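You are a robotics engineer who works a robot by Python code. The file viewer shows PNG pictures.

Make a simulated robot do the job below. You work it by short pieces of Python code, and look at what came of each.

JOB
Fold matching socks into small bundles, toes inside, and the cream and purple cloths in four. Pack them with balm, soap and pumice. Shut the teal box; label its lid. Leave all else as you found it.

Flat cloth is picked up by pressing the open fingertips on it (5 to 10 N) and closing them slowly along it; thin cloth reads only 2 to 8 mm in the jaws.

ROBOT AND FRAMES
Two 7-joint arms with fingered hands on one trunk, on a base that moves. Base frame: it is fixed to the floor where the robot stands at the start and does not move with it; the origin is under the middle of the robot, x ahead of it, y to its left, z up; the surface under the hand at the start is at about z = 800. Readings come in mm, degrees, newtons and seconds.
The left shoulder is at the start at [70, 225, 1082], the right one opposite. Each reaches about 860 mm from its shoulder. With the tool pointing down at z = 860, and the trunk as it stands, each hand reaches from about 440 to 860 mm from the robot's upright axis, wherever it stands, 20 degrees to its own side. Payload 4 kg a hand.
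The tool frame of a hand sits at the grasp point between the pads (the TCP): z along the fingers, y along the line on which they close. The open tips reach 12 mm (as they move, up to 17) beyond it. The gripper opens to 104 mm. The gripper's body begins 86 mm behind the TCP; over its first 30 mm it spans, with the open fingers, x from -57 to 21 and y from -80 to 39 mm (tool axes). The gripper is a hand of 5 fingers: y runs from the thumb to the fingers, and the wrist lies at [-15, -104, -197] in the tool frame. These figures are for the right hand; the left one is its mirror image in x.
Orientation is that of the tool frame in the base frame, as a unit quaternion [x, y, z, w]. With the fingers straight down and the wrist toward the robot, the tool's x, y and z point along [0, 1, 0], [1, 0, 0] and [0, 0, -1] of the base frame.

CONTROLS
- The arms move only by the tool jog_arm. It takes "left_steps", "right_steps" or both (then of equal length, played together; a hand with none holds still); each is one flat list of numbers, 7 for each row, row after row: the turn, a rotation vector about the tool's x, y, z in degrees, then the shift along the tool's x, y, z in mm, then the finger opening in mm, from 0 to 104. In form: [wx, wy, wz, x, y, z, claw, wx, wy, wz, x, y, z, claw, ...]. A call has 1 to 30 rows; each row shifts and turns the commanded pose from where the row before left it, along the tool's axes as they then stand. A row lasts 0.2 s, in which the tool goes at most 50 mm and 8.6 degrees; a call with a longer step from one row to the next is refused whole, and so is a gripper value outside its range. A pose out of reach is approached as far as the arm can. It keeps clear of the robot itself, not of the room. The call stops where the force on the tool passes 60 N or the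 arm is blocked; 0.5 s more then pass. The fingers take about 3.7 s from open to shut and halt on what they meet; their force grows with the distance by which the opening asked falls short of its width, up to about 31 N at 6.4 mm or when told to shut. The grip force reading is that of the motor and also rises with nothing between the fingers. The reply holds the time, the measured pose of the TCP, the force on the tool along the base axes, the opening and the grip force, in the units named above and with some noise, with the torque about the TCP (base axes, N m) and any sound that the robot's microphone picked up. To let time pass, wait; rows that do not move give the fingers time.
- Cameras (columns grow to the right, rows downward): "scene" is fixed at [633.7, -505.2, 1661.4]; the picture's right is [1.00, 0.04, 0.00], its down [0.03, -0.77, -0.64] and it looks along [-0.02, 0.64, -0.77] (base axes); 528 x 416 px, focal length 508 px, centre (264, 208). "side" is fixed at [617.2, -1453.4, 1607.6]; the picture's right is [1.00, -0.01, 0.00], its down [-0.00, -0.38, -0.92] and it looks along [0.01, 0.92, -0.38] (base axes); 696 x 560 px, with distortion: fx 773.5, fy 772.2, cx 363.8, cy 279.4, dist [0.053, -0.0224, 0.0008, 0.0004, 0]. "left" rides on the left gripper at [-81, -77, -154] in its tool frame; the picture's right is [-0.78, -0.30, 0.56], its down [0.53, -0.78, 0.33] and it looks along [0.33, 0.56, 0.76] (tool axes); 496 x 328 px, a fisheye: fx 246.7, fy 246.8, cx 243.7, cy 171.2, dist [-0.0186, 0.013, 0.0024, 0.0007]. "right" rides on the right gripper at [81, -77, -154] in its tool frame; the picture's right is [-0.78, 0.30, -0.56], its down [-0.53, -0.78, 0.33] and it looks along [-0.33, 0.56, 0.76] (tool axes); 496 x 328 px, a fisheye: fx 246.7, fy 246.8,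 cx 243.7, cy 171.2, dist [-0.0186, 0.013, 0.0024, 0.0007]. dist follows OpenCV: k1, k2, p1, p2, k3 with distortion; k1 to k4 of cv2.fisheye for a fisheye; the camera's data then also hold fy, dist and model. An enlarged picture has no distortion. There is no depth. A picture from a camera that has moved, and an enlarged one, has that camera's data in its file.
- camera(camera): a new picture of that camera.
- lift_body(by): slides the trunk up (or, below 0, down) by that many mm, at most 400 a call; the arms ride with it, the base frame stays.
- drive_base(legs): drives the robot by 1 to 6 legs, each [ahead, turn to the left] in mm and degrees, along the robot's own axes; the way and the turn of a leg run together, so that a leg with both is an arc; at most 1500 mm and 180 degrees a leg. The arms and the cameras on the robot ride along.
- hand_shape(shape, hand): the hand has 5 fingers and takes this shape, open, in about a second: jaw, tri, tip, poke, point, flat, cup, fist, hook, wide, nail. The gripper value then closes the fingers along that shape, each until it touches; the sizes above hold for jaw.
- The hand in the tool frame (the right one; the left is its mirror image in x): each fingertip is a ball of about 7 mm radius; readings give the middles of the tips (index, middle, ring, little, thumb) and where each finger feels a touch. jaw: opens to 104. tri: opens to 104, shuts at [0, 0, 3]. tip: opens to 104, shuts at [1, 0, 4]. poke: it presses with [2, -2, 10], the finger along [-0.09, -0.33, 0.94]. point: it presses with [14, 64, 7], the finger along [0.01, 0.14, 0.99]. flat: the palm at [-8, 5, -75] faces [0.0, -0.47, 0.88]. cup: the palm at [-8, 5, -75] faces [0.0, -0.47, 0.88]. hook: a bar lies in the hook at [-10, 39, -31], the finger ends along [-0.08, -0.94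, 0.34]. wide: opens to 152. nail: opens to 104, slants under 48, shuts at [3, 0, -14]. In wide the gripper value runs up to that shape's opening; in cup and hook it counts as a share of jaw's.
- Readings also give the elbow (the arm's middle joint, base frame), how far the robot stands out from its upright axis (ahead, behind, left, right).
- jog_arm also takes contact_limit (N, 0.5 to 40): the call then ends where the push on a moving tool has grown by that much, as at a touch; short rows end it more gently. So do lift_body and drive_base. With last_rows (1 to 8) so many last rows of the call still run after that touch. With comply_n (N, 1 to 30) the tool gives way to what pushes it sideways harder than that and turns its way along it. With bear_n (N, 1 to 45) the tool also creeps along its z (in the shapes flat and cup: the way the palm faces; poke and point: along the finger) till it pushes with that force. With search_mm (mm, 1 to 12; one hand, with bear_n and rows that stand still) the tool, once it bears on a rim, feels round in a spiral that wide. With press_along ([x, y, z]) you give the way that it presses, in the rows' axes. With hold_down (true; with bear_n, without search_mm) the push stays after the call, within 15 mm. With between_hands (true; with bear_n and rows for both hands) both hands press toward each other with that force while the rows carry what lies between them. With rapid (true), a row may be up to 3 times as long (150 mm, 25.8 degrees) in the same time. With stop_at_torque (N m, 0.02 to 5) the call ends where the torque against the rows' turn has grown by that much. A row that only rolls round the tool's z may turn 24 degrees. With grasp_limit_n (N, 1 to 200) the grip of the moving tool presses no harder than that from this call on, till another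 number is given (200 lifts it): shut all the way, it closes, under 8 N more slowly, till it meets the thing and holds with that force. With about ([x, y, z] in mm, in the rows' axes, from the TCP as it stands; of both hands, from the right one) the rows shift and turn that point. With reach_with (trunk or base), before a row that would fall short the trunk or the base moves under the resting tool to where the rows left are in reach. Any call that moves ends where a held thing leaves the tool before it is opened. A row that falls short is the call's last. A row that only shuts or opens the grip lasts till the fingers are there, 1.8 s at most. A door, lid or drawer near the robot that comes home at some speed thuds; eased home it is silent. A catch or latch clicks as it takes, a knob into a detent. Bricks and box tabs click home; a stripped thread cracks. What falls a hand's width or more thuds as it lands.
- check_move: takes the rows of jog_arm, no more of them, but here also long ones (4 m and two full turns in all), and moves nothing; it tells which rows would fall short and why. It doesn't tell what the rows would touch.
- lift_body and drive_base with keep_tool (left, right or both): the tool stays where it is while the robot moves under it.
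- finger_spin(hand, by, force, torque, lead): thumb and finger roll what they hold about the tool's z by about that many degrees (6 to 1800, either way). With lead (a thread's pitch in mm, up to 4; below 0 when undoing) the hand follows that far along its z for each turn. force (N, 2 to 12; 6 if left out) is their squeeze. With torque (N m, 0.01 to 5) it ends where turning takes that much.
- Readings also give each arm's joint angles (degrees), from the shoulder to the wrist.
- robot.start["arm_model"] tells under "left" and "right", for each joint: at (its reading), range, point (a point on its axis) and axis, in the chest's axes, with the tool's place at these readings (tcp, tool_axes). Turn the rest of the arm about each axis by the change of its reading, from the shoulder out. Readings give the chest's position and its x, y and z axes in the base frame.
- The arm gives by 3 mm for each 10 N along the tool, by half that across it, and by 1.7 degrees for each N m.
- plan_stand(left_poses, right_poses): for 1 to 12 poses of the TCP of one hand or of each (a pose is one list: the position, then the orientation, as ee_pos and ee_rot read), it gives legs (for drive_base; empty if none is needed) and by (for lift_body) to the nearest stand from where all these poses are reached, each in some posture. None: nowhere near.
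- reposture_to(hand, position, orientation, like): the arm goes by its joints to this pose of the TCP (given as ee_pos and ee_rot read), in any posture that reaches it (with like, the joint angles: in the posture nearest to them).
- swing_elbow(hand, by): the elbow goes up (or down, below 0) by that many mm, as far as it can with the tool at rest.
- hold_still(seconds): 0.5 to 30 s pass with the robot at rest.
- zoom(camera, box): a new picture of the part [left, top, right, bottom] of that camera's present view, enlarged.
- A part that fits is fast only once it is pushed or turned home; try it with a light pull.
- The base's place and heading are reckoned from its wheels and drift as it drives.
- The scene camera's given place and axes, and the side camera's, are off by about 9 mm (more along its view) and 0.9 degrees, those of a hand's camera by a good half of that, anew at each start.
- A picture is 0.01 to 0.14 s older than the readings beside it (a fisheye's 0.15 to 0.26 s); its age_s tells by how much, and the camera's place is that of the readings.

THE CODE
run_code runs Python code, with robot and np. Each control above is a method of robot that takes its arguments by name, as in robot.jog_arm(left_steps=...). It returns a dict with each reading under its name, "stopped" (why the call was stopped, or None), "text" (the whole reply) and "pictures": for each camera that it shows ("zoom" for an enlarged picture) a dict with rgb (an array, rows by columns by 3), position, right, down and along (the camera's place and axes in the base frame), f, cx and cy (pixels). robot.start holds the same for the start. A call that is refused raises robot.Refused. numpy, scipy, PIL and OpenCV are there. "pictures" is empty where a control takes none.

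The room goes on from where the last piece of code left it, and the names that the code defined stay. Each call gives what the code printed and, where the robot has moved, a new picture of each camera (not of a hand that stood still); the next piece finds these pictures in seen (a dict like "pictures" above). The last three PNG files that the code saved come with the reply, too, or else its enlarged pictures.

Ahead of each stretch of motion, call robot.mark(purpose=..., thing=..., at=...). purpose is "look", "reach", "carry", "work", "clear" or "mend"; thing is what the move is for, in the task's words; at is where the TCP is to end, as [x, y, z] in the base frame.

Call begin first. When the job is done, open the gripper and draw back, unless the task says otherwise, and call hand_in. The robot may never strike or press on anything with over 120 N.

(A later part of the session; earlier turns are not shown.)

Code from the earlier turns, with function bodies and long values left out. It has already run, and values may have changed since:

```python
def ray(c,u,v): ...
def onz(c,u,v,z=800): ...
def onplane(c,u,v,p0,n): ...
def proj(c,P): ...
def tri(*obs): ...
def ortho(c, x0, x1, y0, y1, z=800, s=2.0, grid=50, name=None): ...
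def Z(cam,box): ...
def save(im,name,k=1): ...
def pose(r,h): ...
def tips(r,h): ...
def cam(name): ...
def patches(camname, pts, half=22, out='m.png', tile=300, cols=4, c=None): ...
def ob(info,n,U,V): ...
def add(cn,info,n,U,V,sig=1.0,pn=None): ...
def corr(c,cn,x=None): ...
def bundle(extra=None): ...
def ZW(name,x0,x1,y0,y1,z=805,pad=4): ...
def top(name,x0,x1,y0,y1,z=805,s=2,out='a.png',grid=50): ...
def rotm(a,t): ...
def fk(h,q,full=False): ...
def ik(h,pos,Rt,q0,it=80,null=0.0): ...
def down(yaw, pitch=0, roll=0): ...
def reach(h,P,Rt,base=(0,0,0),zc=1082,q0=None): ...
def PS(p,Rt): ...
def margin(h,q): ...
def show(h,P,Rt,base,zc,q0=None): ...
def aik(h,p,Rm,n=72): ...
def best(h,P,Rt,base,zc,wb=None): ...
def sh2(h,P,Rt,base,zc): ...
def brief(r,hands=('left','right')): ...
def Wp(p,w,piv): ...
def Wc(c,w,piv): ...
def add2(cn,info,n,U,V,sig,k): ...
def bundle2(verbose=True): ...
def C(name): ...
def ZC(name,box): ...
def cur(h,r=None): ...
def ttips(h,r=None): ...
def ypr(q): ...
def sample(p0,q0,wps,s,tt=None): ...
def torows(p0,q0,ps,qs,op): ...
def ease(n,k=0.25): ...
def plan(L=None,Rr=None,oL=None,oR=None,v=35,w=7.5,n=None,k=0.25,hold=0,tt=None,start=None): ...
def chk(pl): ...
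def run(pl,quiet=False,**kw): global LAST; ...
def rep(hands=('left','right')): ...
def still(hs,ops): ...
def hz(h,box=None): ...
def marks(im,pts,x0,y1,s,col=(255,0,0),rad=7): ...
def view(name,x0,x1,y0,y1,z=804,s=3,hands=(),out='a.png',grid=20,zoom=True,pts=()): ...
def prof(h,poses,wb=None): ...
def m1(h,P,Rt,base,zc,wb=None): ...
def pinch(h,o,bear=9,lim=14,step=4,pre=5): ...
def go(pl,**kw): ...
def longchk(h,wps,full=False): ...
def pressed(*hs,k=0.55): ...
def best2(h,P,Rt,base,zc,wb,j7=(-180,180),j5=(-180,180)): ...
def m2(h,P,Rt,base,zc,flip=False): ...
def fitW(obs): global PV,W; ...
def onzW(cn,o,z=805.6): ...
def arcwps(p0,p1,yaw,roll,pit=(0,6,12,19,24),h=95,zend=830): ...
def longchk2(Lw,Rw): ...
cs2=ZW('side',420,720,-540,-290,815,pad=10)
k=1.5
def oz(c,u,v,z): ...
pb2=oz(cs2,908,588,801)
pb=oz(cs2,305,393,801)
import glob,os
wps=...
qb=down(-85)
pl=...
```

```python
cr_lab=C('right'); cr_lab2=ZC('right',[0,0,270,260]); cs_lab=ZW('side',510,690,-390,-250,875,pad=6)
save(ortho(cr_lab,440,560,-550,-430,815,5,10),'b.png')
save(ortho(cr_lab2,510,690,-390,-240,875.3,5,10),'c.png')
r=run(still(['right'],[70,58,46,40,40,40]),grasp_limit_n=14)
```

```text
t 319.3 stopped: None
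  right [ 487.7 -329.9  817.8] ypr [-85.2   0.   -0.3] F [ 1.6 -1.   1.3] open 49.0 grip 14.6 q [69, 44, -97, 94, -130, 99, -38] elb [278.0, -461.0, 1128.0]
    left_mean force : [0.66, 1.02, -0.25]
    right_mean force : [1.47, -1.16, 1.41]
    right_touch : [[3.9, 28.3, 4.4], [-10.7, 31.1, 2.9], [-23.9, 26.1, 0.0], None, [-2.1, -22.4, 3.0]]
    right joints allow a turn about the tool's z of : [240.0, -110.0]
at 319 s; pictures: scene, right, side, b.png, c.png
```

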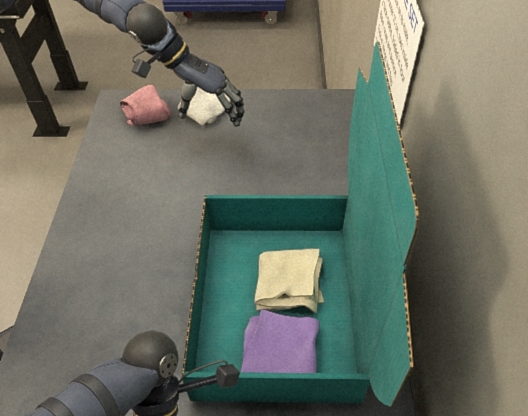

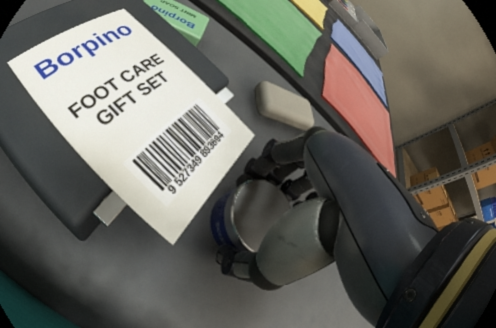

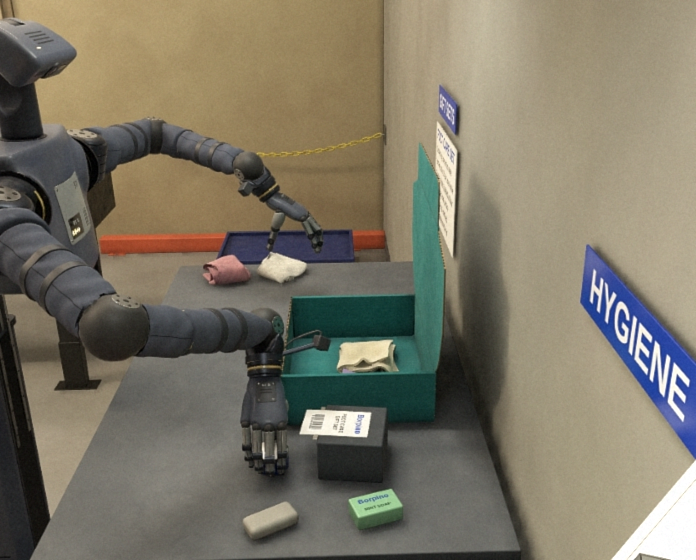

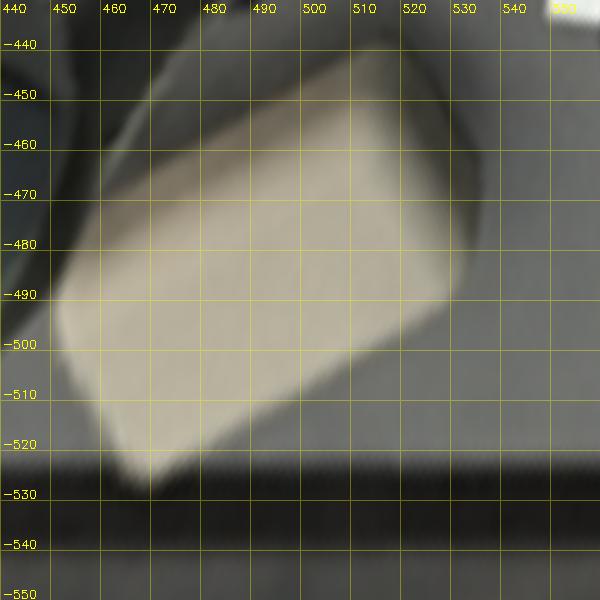

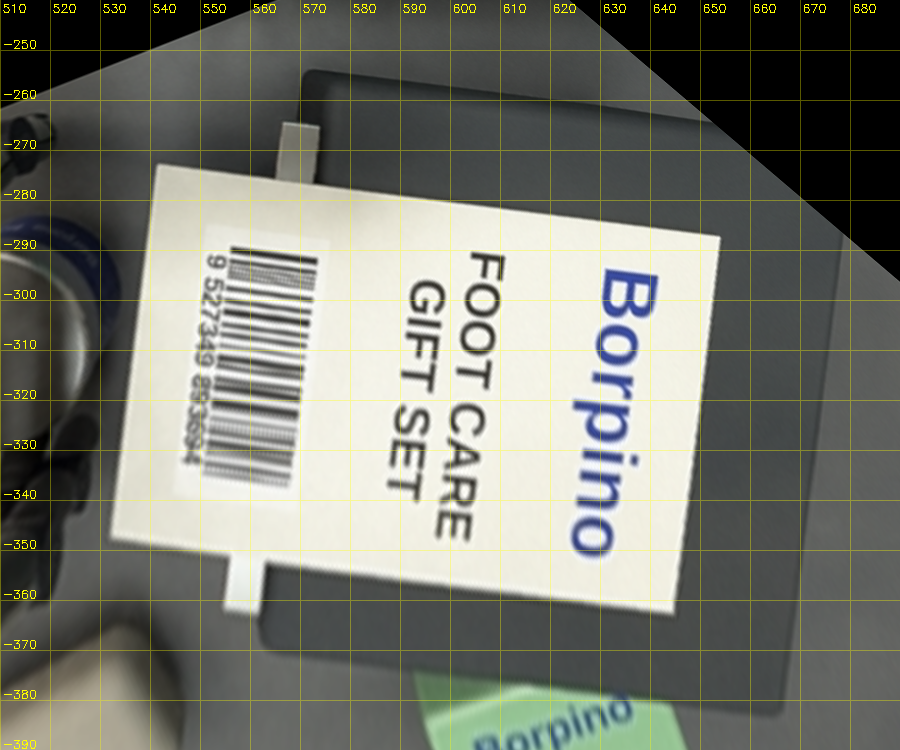

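```python
robot.mark(purpose='carry',thing='balm',at=[558,-122,821])
q9=down(-89)
pl=plan(Rr=[((488,-328,880),qb),((500,-275,940),down(-86)),((548,-150,945),q9),((556,-123,890),q9),((555,-122,835),q9),((558,-122,821.5),q9)],v=30)
go(pl)
a=ZC('left',[400,0,496,110]); save(a,'a.png',1.4)
view('right',480,660,-200,-20,812,4,hands=['right'],out='b.png',zoom=False);
```

```text
t 323.9 stopped: None
  right [ 557.6 -121.2  821.1] ypr [-88.7   0.3   0.3] F [-0.1 -0.3  0.4] open 48.6 grip 14.1 q [80, 4, -115, 59, -106, 95, -30] elb [366.0, -250.0, 1156.0]
    right_touch : [[2.9, 28.8, 4.2], [-11.0, 31.6, 2.5], [-24.9, 26.2, -0.1], None, [-0.5, -24.1, 2.0]]
    right joints allow a turn about the tool's z of : [40.0, -130.0]
at 324 s; pictures: scene, right, side, a.png, b.png
```

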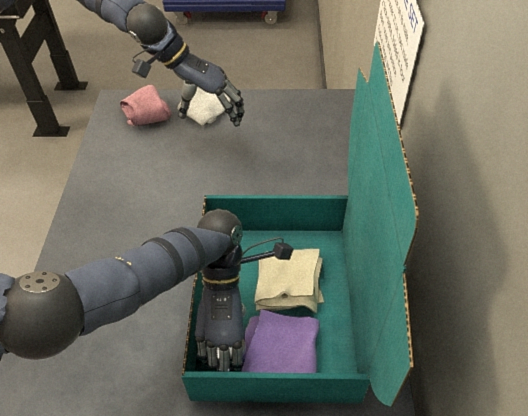

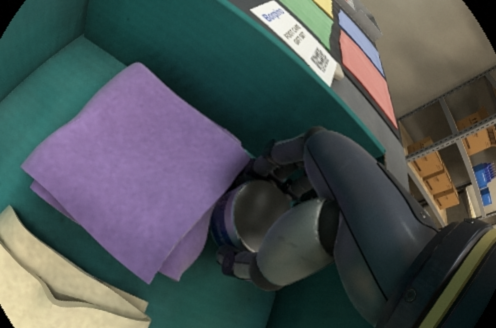

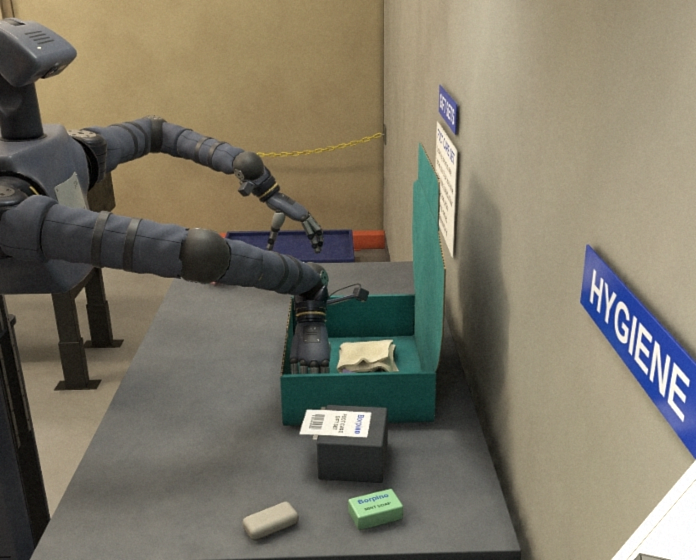

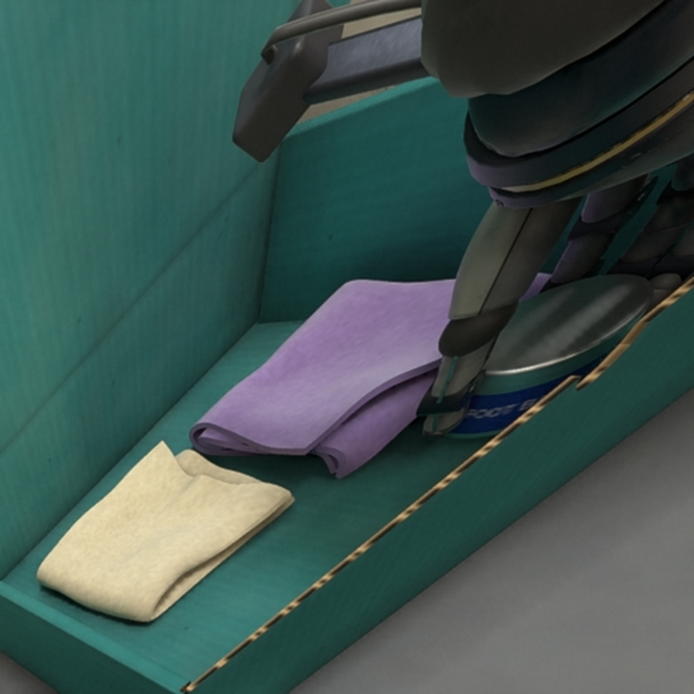

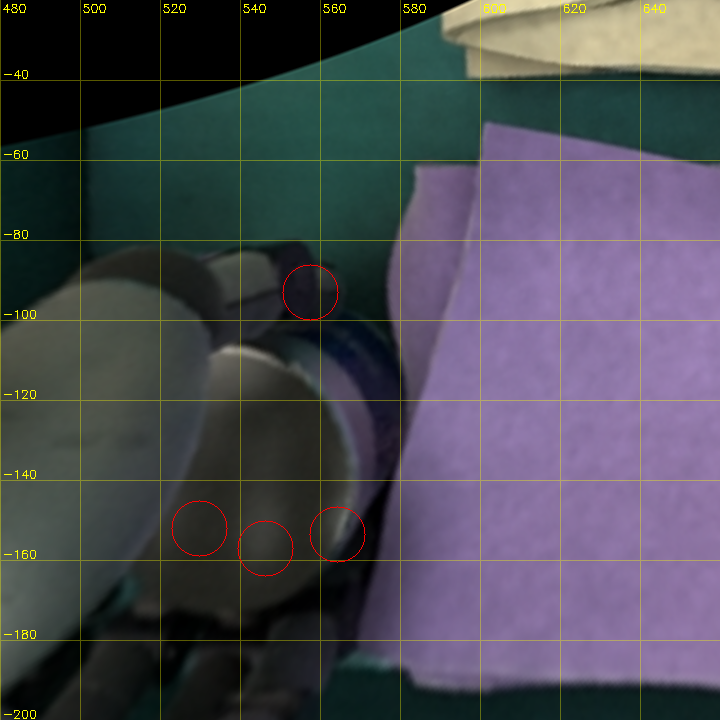

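```python
robot.mark(purpose='clear',thing='balm',at=[556,-120,900])
run(plan(Rr=[((558,-120,820.5),q9)],oR=[66],n=5,k=0.1),quiet=True)
robot.mark(purpose='reach',thing='pumice',at=[499,-480,814])
qp=down(-60)
pl=plan(Rr=[((557,-120,880),q9),((548,-160,940),down(-86)),((505,-380,945),down(-68)),((499,-475,885),qp),((499,-480,814),qp)],oR=[66,66,66,66,66],v=38)
go(pl)
view('right',430,570,-550,-410,820,5,hands=['right'],out='a.png',zoom=False)
c=C('right'); save(ortho(c,580,730,-530,-400,825,5,10),'b.png')
```

```text
t 330.0 stopped: None
  right [ 497.6 -479.7  815.4] ypr [-60.3   0.2  -0.3] F [0.9 1.8 0.7] open 65.9 grip 0.1 q [87, 61, -125, 94, -136, 64, -63] elb [215.0, -530.0, 1201.0]
    right joints allow a turn about the tool's z of : [120.0, -60.0]
at 330 s; pictures: scene, right, side, a.png, b.png
```

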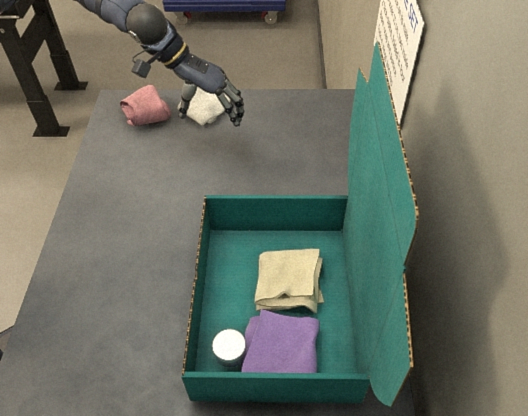

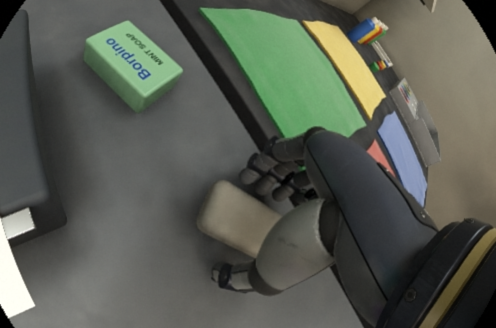

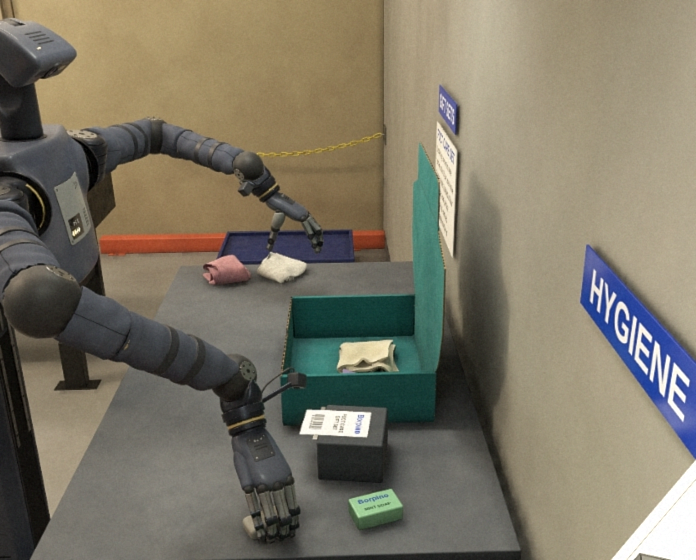

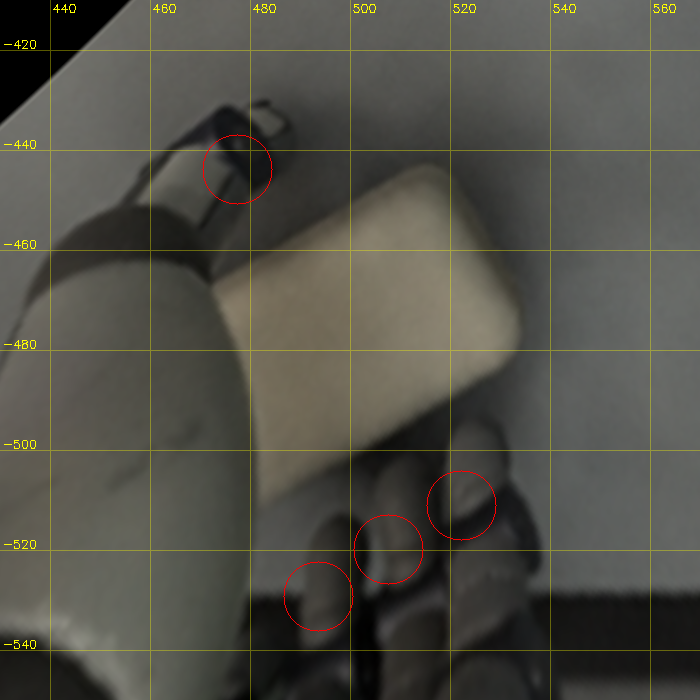

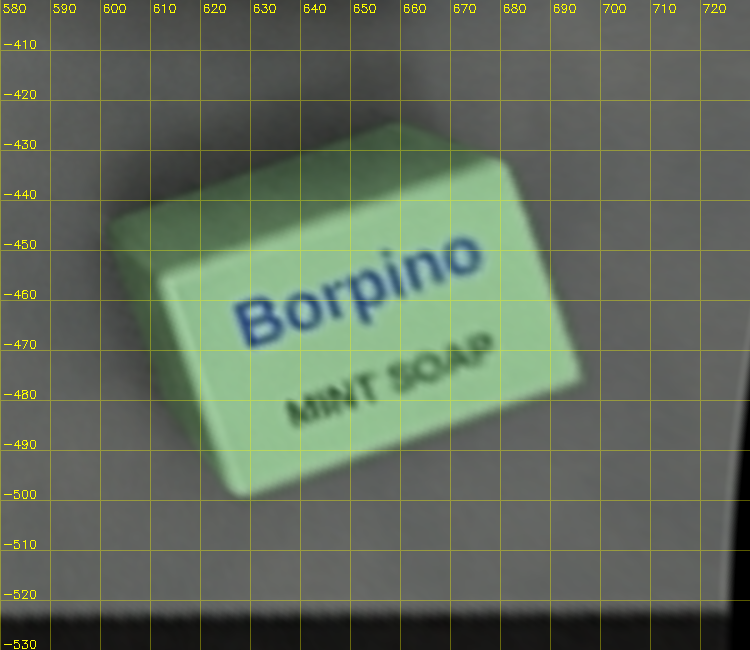

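```python
r=run(still(['right'],[54,42,30,24,24]),grasp_limit_n=14)
assert 30<r['right_gripper_opening']<48 if 'right_gripper_opening' in r else True
print([k for k in r if 'open' in k or 'grip' in k])
```

```text
t 332.3 stopped: None
  right [ 497.7 -479.6  815.6] ypr [-60.3   0.2  -0.3] F [1.3 1.7 1.2] open 36.0 grip 14.4 q [87, 61, -125, 94, -136, 64, -63] elb [215.0, -530.0, 1200.0]
    left_mean force : [0.25, 0.71, -0.29]
    right_mean force : [1.06, 1.76, 0.85]
    right_touch : [[6.4, 21.8, 3.2], [-11.6, 21.9, 4.6], [-28.2, 19.9, 0.7], None, [1.5, -20.7, 3.2]]
    right joints allow a turn about the tool's z of : [120.0, -60.0]
['left_opening', 'right_opening']
at 332 s; pictures: scene, right, side
```

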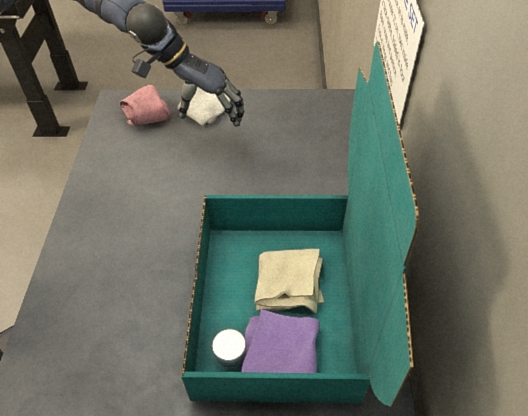

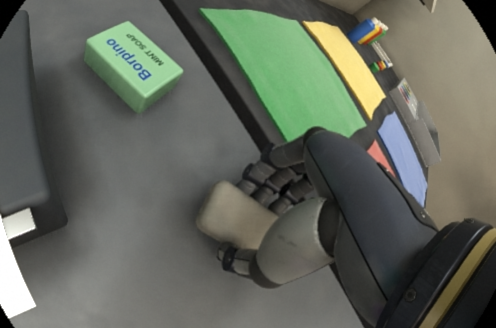

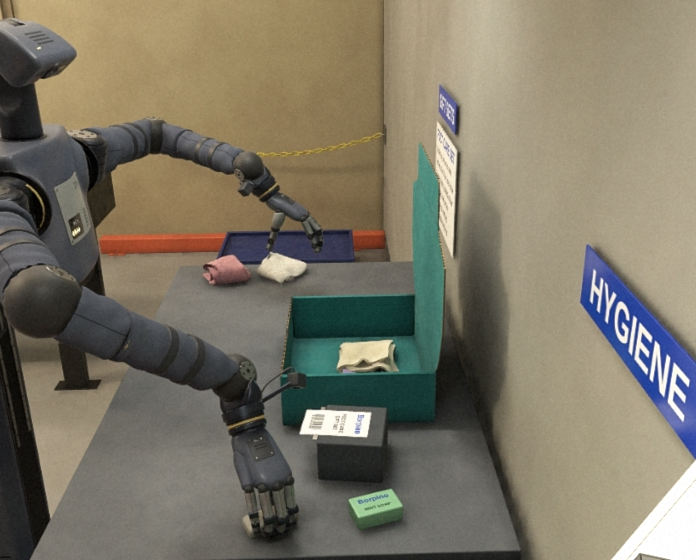

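```python
robot.mark(purpose='carry',thing='pumice',at=[565,-20,818])
pl=plan(Rr=[((497,-472,880),qp),((505,-370,945),down(-68)),((548,-90,945),down(-86)),((556,-22,895),q9),((556,-20,832),q9),((565,-20,818.5),q9)],v=32)
go(pl)
view('right',480,660,-110,70,812,4,hands=['right'],out='b.png',zoom=False);
```

```text
t 338.6 stopped: None
  right [563.2 -20.4 818.1] ypr [-88.5  -0.2  -0. ] F [-1.5 -0.2  1. ] open 36.7 grip 14.5 q [71, -17, -102, 28, -118, 99, -41] elb [333.0, -131.9, 1116.0]
    right_touch : [[6.2, 21.1, 4.1], [-9.6, 21.0, 3.0], [-28.0, 21.2, -0.3], [-43.4, 20.9, -6.2], [-1.4, -20.9, 2.8]]
    right joints allow a turn about the tool's z of : [0.0, -130.0]
at 339 s; pictures: scene, right, side, b.png
```

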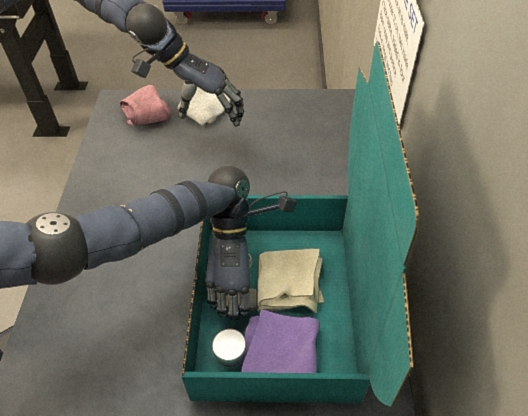

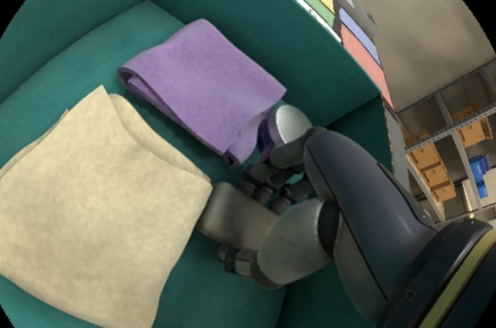

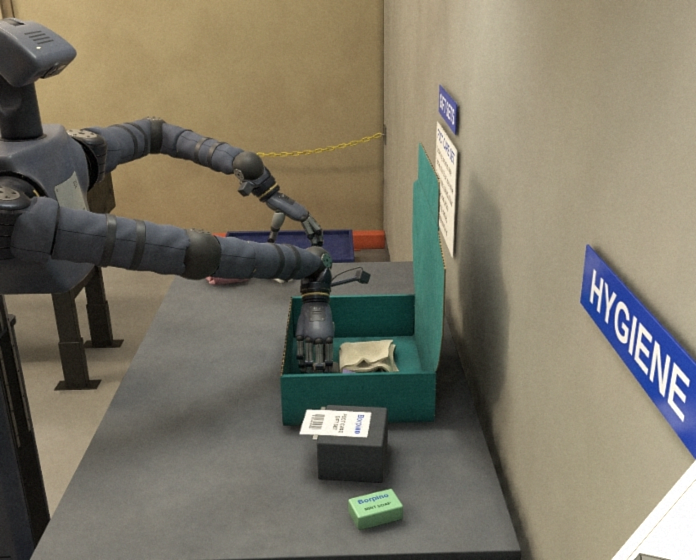

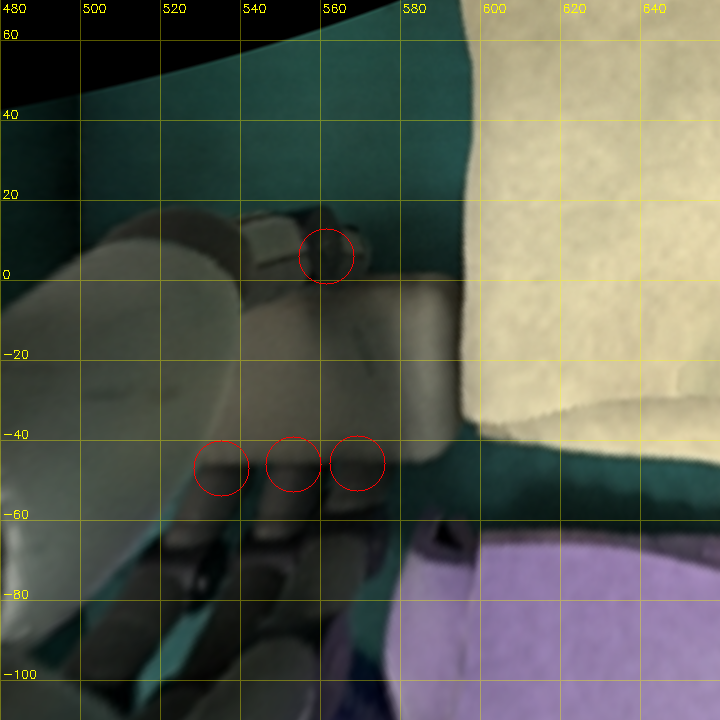

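```python
robot.mark(purpose='clear',thing='pumice',at=[560,-25,900])
run(still(['right'],[44,50,56,56]),quiet=True)
robot.mark(purpose='reach',thing='soap',at=[661,-463,816])
qs=down(-71,6)
pl=plan(Rr=[((561,-24,880),q9),((565,-70,940),down(-85,2)),((640,-380,950),down(-74,5)),((661,-460,895),qs),((661.5,-463,816.5),qs)],oR=[58,62,72,72,72],v=38)
go(pl)
view('right',590,730,-530,-400,826,5,hands=['right'],out='a.png',zoom=False);
```

```text
t 345.7 stopped: None
  right [ 662.6 -462.7  816.7] ypr [-70.9   6.    0.2] F [0.7 0.3 2.1] open 70.9 grip 0.0 q [75, 29, -106, 32, -111, 62, -91] elb [329.0, -392.0, 1142.0]
    right_touch : [None, [-9.4, 43.2, 12.2], None, None, None]
    right joints allow a turn about the tool's z of : [10.0, -60.0]
at 346 s; pictures: scene, right, side, a.png
```

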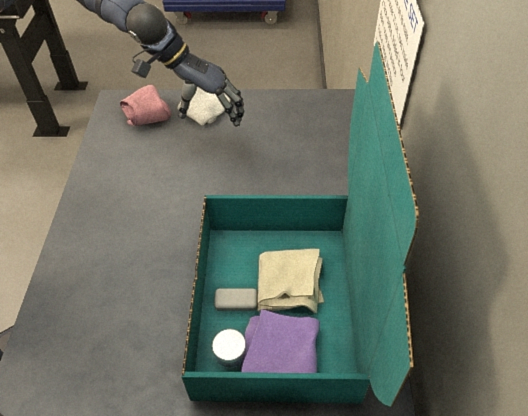

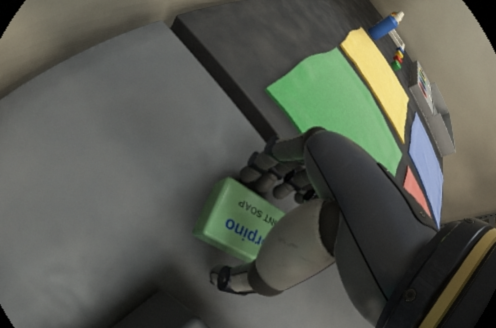

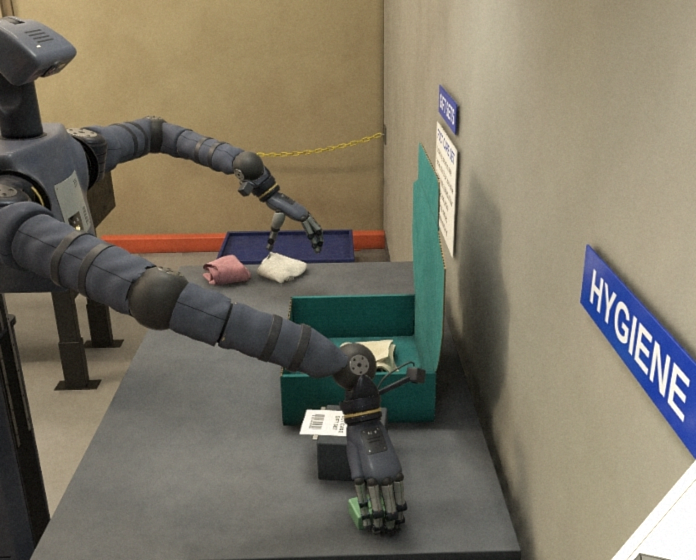

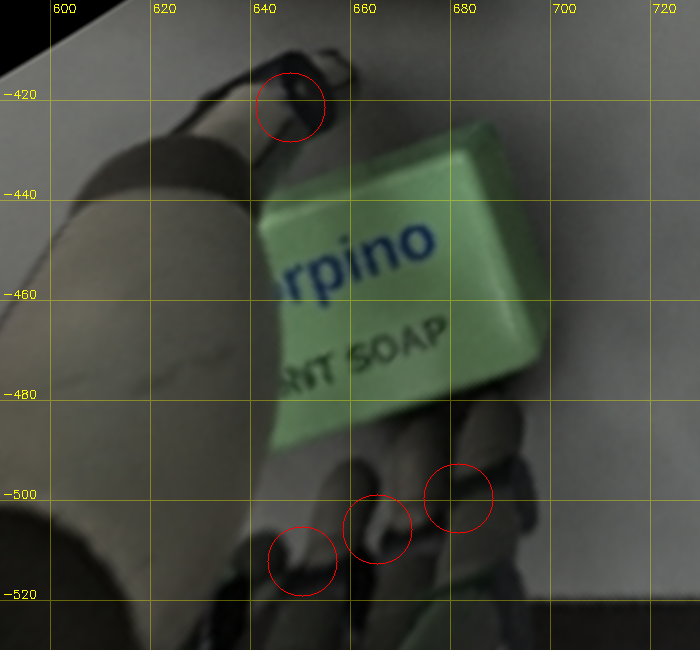

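```python
r=run(still(['right'],[60,48,36,30,30]),grasp_limit_n=14)
assert 38<r['right_opening']<52
robot.mark(purpose='carry',thing='soap',at=[556,70,820])
q0=down(1,6)
pl=plan(Rr=[((660,-460,890),qs),((630,-380,950),down(-62,6)),((570,-60,950),down(-15,6)),((560,62,925),down(-1,6)),((558,70,870),q0),((556,70,820),q0)],v=34)
go(pl)
view('right',480,660,-30,150,820,4,hands=['right'],out='b.png',zoom=False);
```

```text
t 347.7 stopped: None
  right [ 662.3 -463.1  815.7] ypr [-70.9   6.    0.2] F [0.8 0.5 0.7] open 43.2 grip 14.1 q [75, 29, -107, 32, -111, 62, -91] elb [328.0, -392.0, 1142.0]
    left_mean force : [0.12, 0.54, -0.08]
    right_mean force : [0.84, 0.46, 1.26]
    right_touch : [[5.8, 25.7, 3.4], [-10.5, 25.8, 3.7], [-26.7, 24.4, 0.1], [-43.8, 22.6, -11.9], [-0.2, -21.2, 3.5]]
    right joints allow a turn about the tool's z of : [10.0, -60.0]
t 355.1 stopped: None
  right [557.5  70.7 821.9] ypr [0.8 5.8 0. ] F [1.3 0.  2.9] open 42.8 grip 13.8 q [79, -2, -111, 68, -126, 61, -93] elb [364.0, -219.0, 1153.0]
    right_touch : [[6.2, 26.4, 5.2], [-10.5, 25.9, 3.6], [-27.1, 24.9, 1.7], [-42.0, 23.7, -12.0], [0.5, -22.9, 2.1]]
    right joints allow a turn about the tool's z of : [40.0, -50.0]
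at 355 s; pictures: scene, right, side, b.png
```

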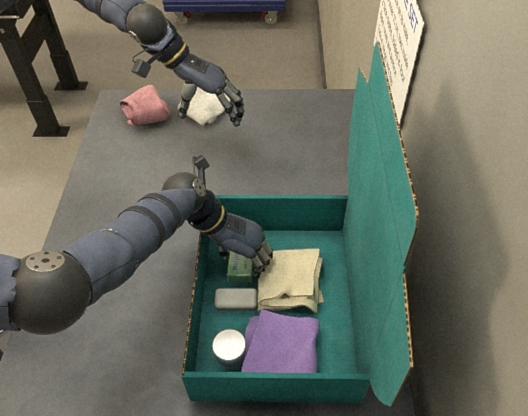

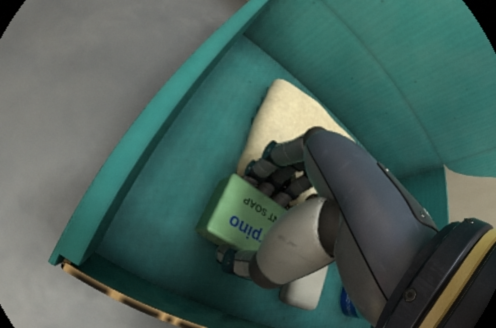

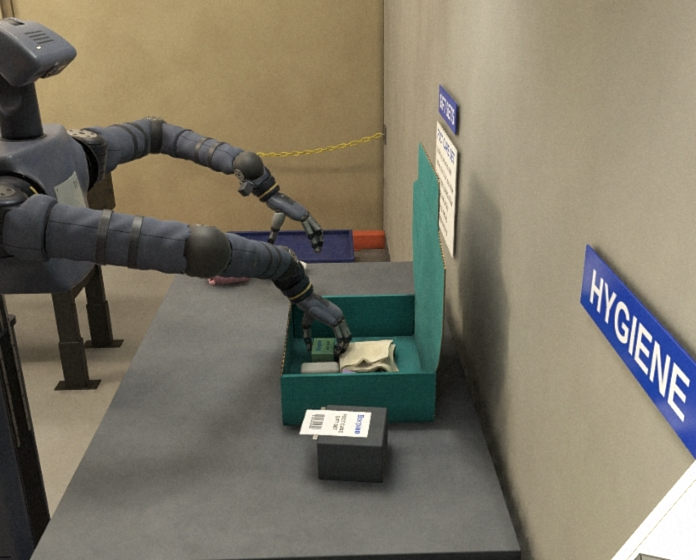

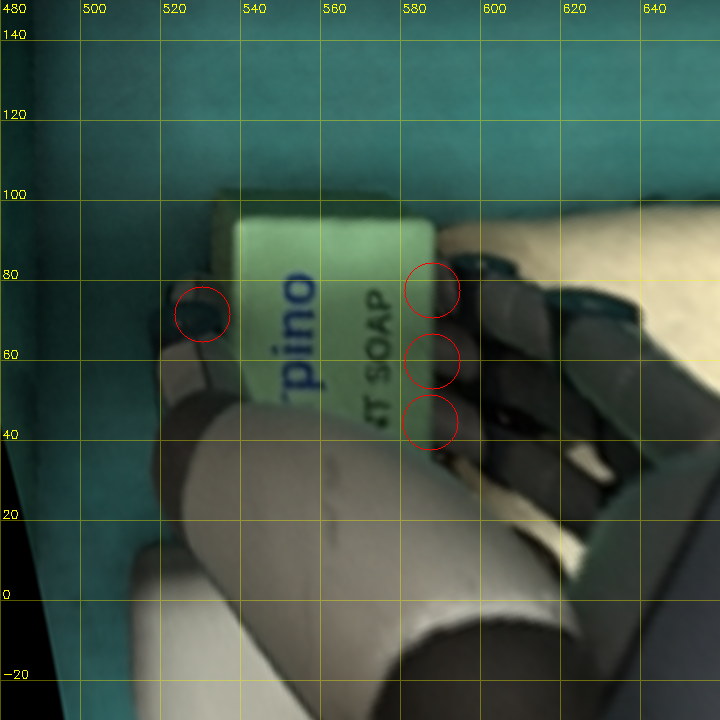

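```python
robot.mark(purpose='clear',thing='soap',at=[552,68,900])
run(plan(Rr=[((556,70,818.5),q0)],n=2,k=0.1),quiet=True)
run(plan(Rr=[((554.5,70,819),q0)],oR=[56],n=5,k=0.1),quiet=True)
go(plan(Rr=[((556,69,865),q0),((556,55,925),q0)],oR=[57,58],v=26,k=0.2),quiet=True)
robot.mark(purpose='reach',thing='white sock bundle',at=[428,555,900])
pl=plan(L=[((470,420,950),down(-18)),((428,550,905),down(-30))],Rr=[((530,-170,990),down(10,4)),((510,-400,1000),down(20,0))],oR=[50,40],oL=104,v=40)
go(pl)
view('left',330,530,450,650,830,4,hands=['left'],out='a.png',zoom=False)
cs=ZW('side',200,520,470,630,830,pad=10); save(cs,'b.png',1.5)
cc=ZW('scene',490,770,-190,150,830); save(cc,'c.png',1.6)
```

```text
t 363.0 stopped: None
  left [427.4 550.1 905.1] ypr [-29.9  -0.3   0.1] F [ 0.5 -1.3 -0.2] open 101.5 grip 0.1 q [66, 89, -88, 79, 128, -45, -61] elb [60.0, 531.0, 1212.0]
  right [ 511.2 -398.4 1001.7] ypr [19.9 -0.1 -0.2] F [ 1.2  1.  -2.4] open 40.3 grip 0.1 q [123, 76, -133, 104, -90, 41, -173] elb [128.0, -566.0, 1260.0]
    left joints allow a turn about the tool's z of : [120.0, -20.0]
    right joints allow a turn about the tool's z of : [350.0, 0.0]
at 363 s; pictures: scene, right, left, side, a.png, b.png, c.png
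```

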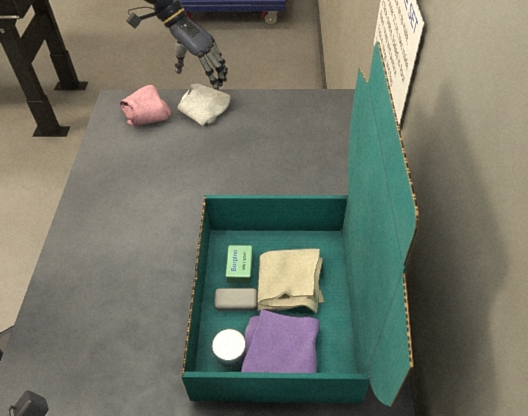

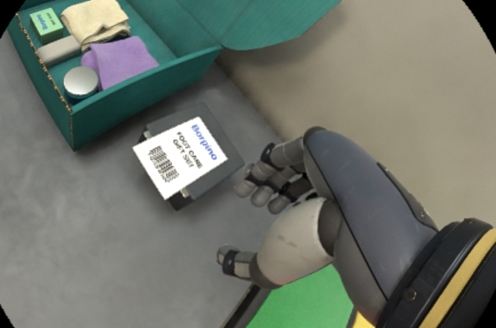

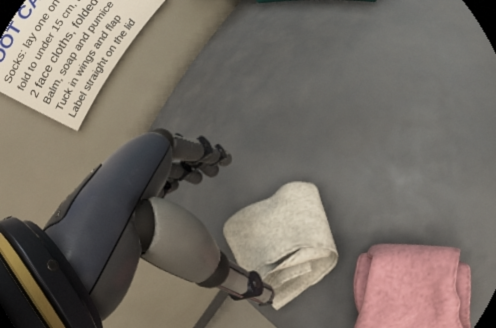

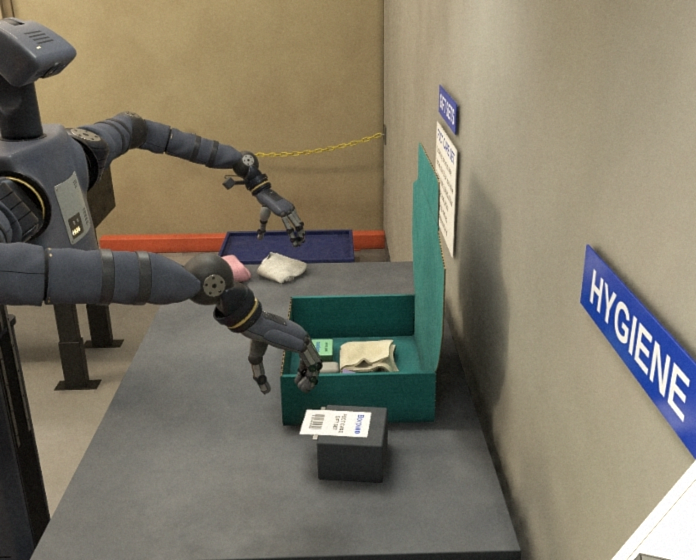

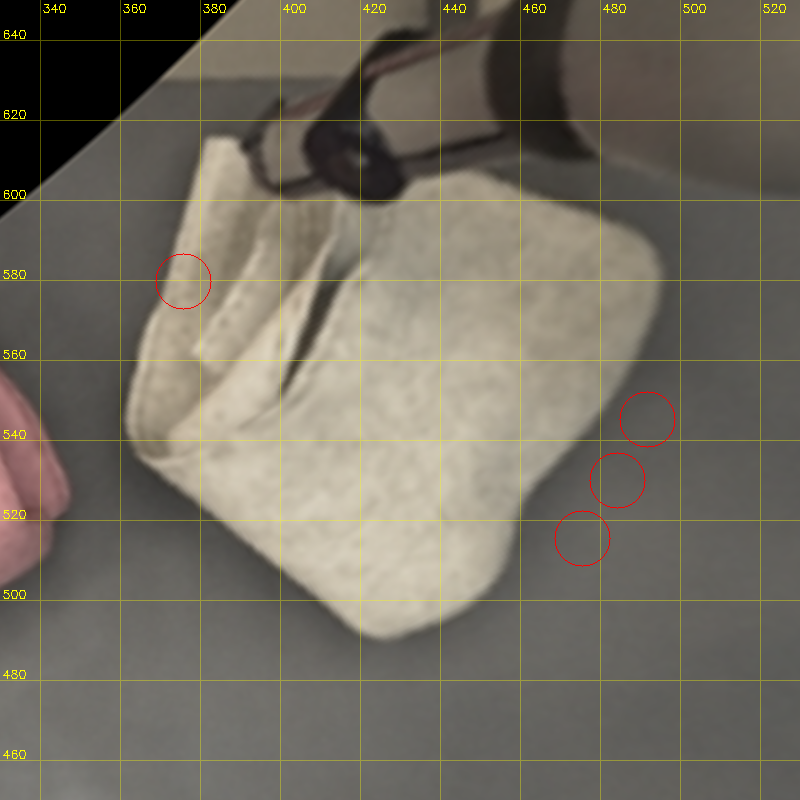

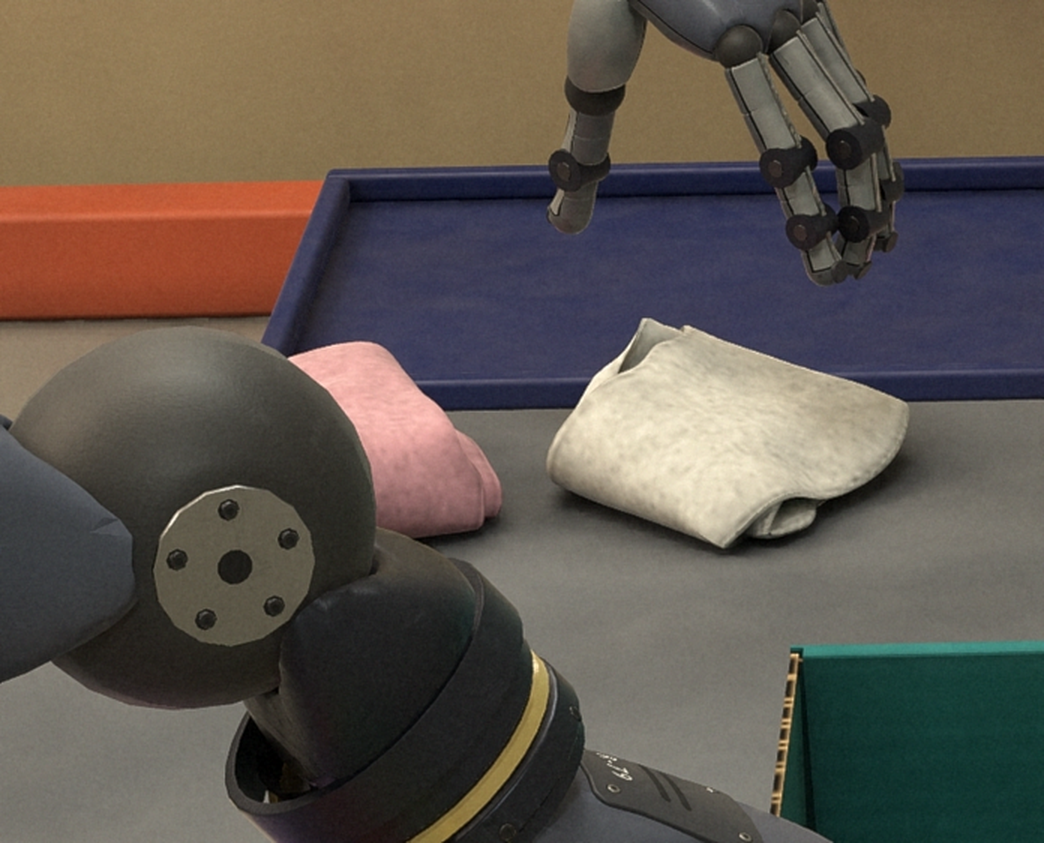

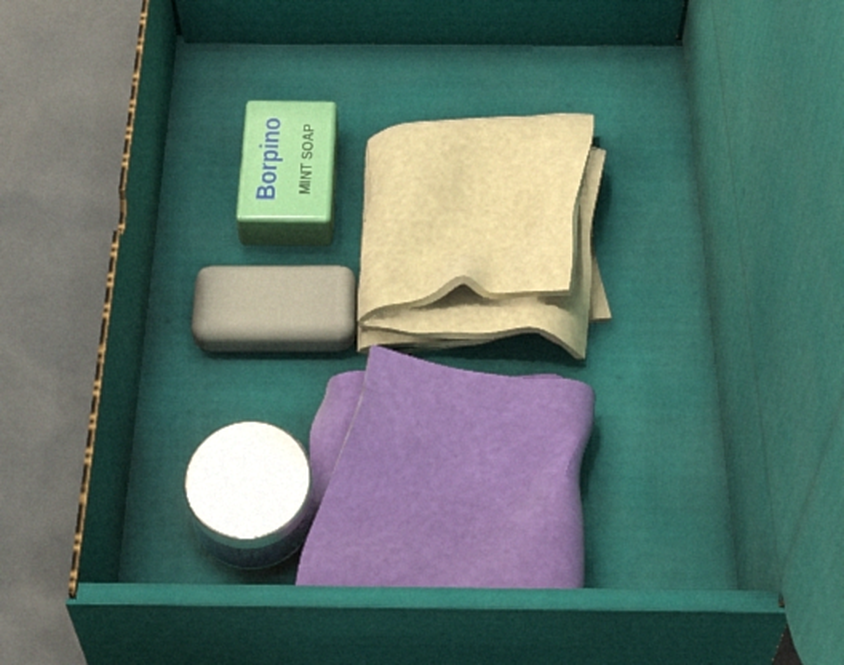

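```python
cl=ZC('left',[210,170,350,320]); save(cl,'a.png',1.8)
cs=ZW('side',350,510,470,630,830,pad=4); save(cs,'b.png',1.3)
cc=ZW('scene',350,510,470,630,830,pad=4); save(cc,'c.png',1.7)
```

```text
at 363 s; pictures: a.png, b.png, c.png
```

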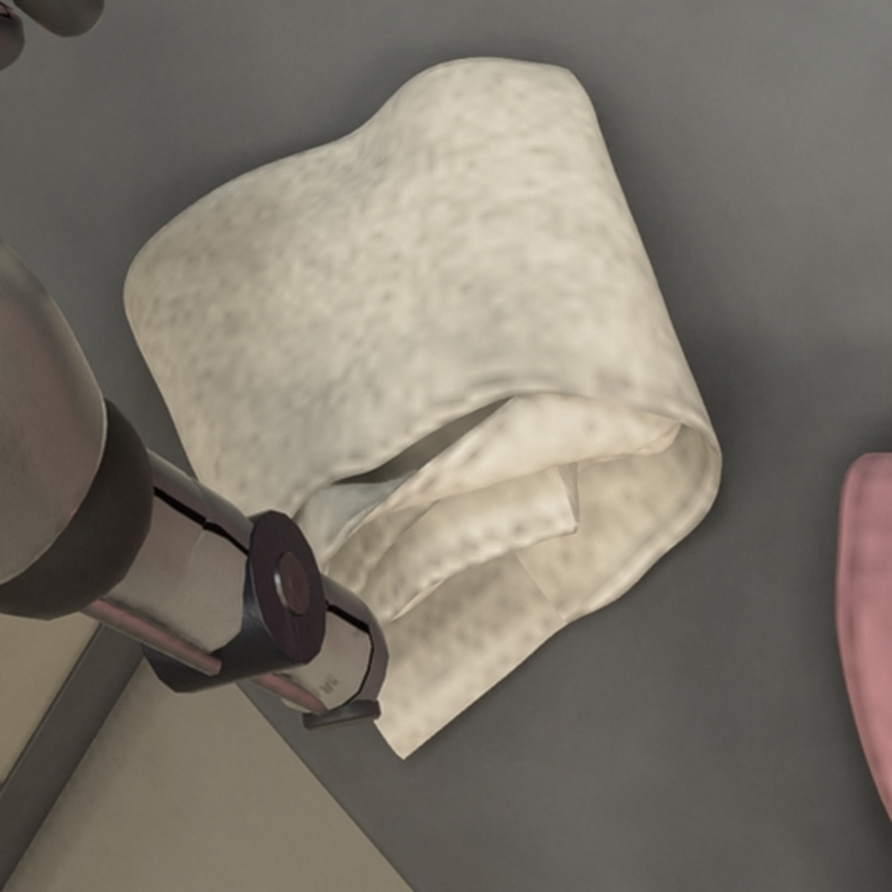

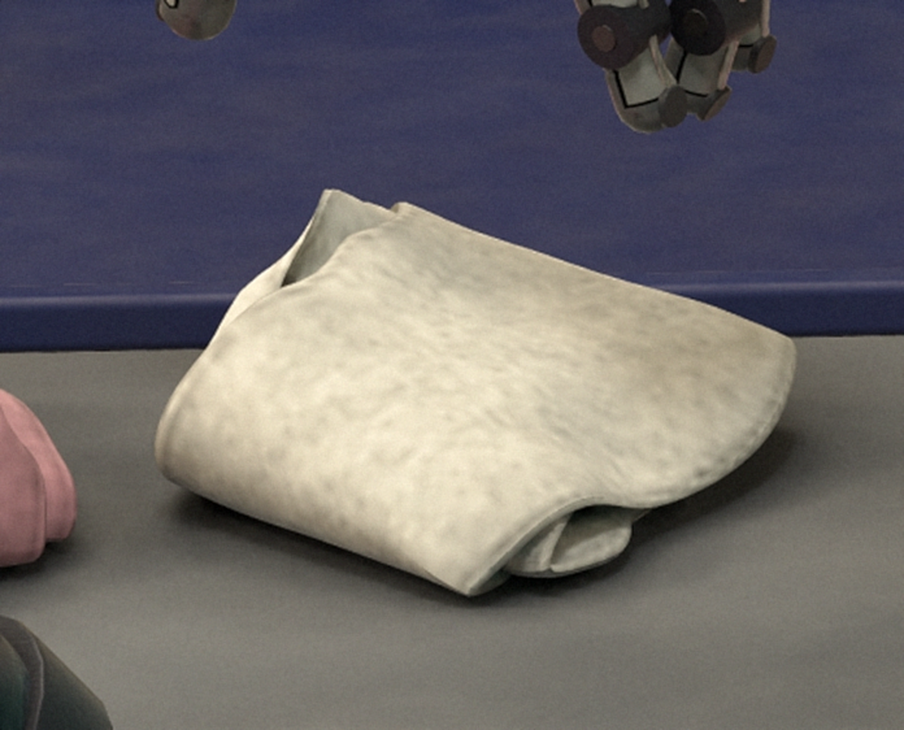

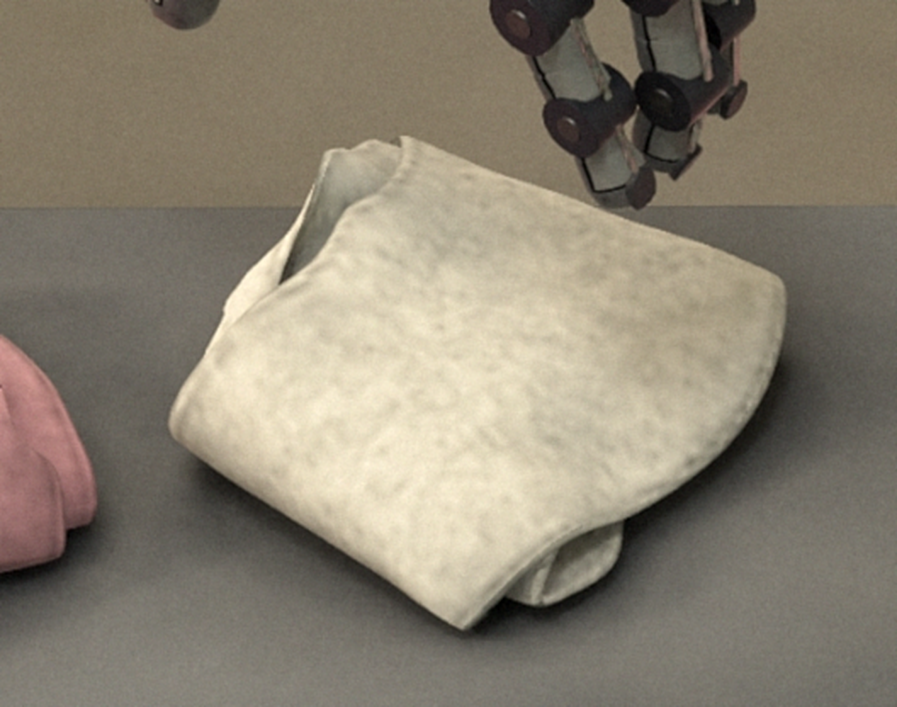

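```python
robot.mark(purpose='reach',thing='white sock bundle',at=[432,556,812])
qw=down(-30,1.5)
go(plan(L=[((431,555,850),qw),((432,556,815),qw)],v=18),quiet=True)
r=run(still(['left'],[104]*4+list(np.arange(99,63,-5))),bear_n=4,grasp_limit_n=8)
cl=ZC('left',[170,110,370,310]); save(cl,'a.png',1.7)
cs=ZW('side',350,510,470,630,830,pad=4); save(cs,'b.png',1.3)
```

```text
t 368.1 stopped: None
  left [432.3 555.3 813. ] ypr [-29.9   1.5  -0.2] F [-0.1  0.6  4. ] open 86.0 grip 8.5 q [56, 80, -89, 67, 139, -38, -74] elb [103.0, 521.9, 1177.0]
    left_mean force : [0.0, 0.75, 3.09]
    left_touch : [[-10.6, 46.1, 12.3], [7.8, 50.5, 12.3], None, None, None]
    right_mean force : [1.2, 1.06, -2.29]
    left joints allow a turn about the tool's z of : [50.0, -20.0]
at 368 s; pictures: scene, left, side, a.png, b.png
```

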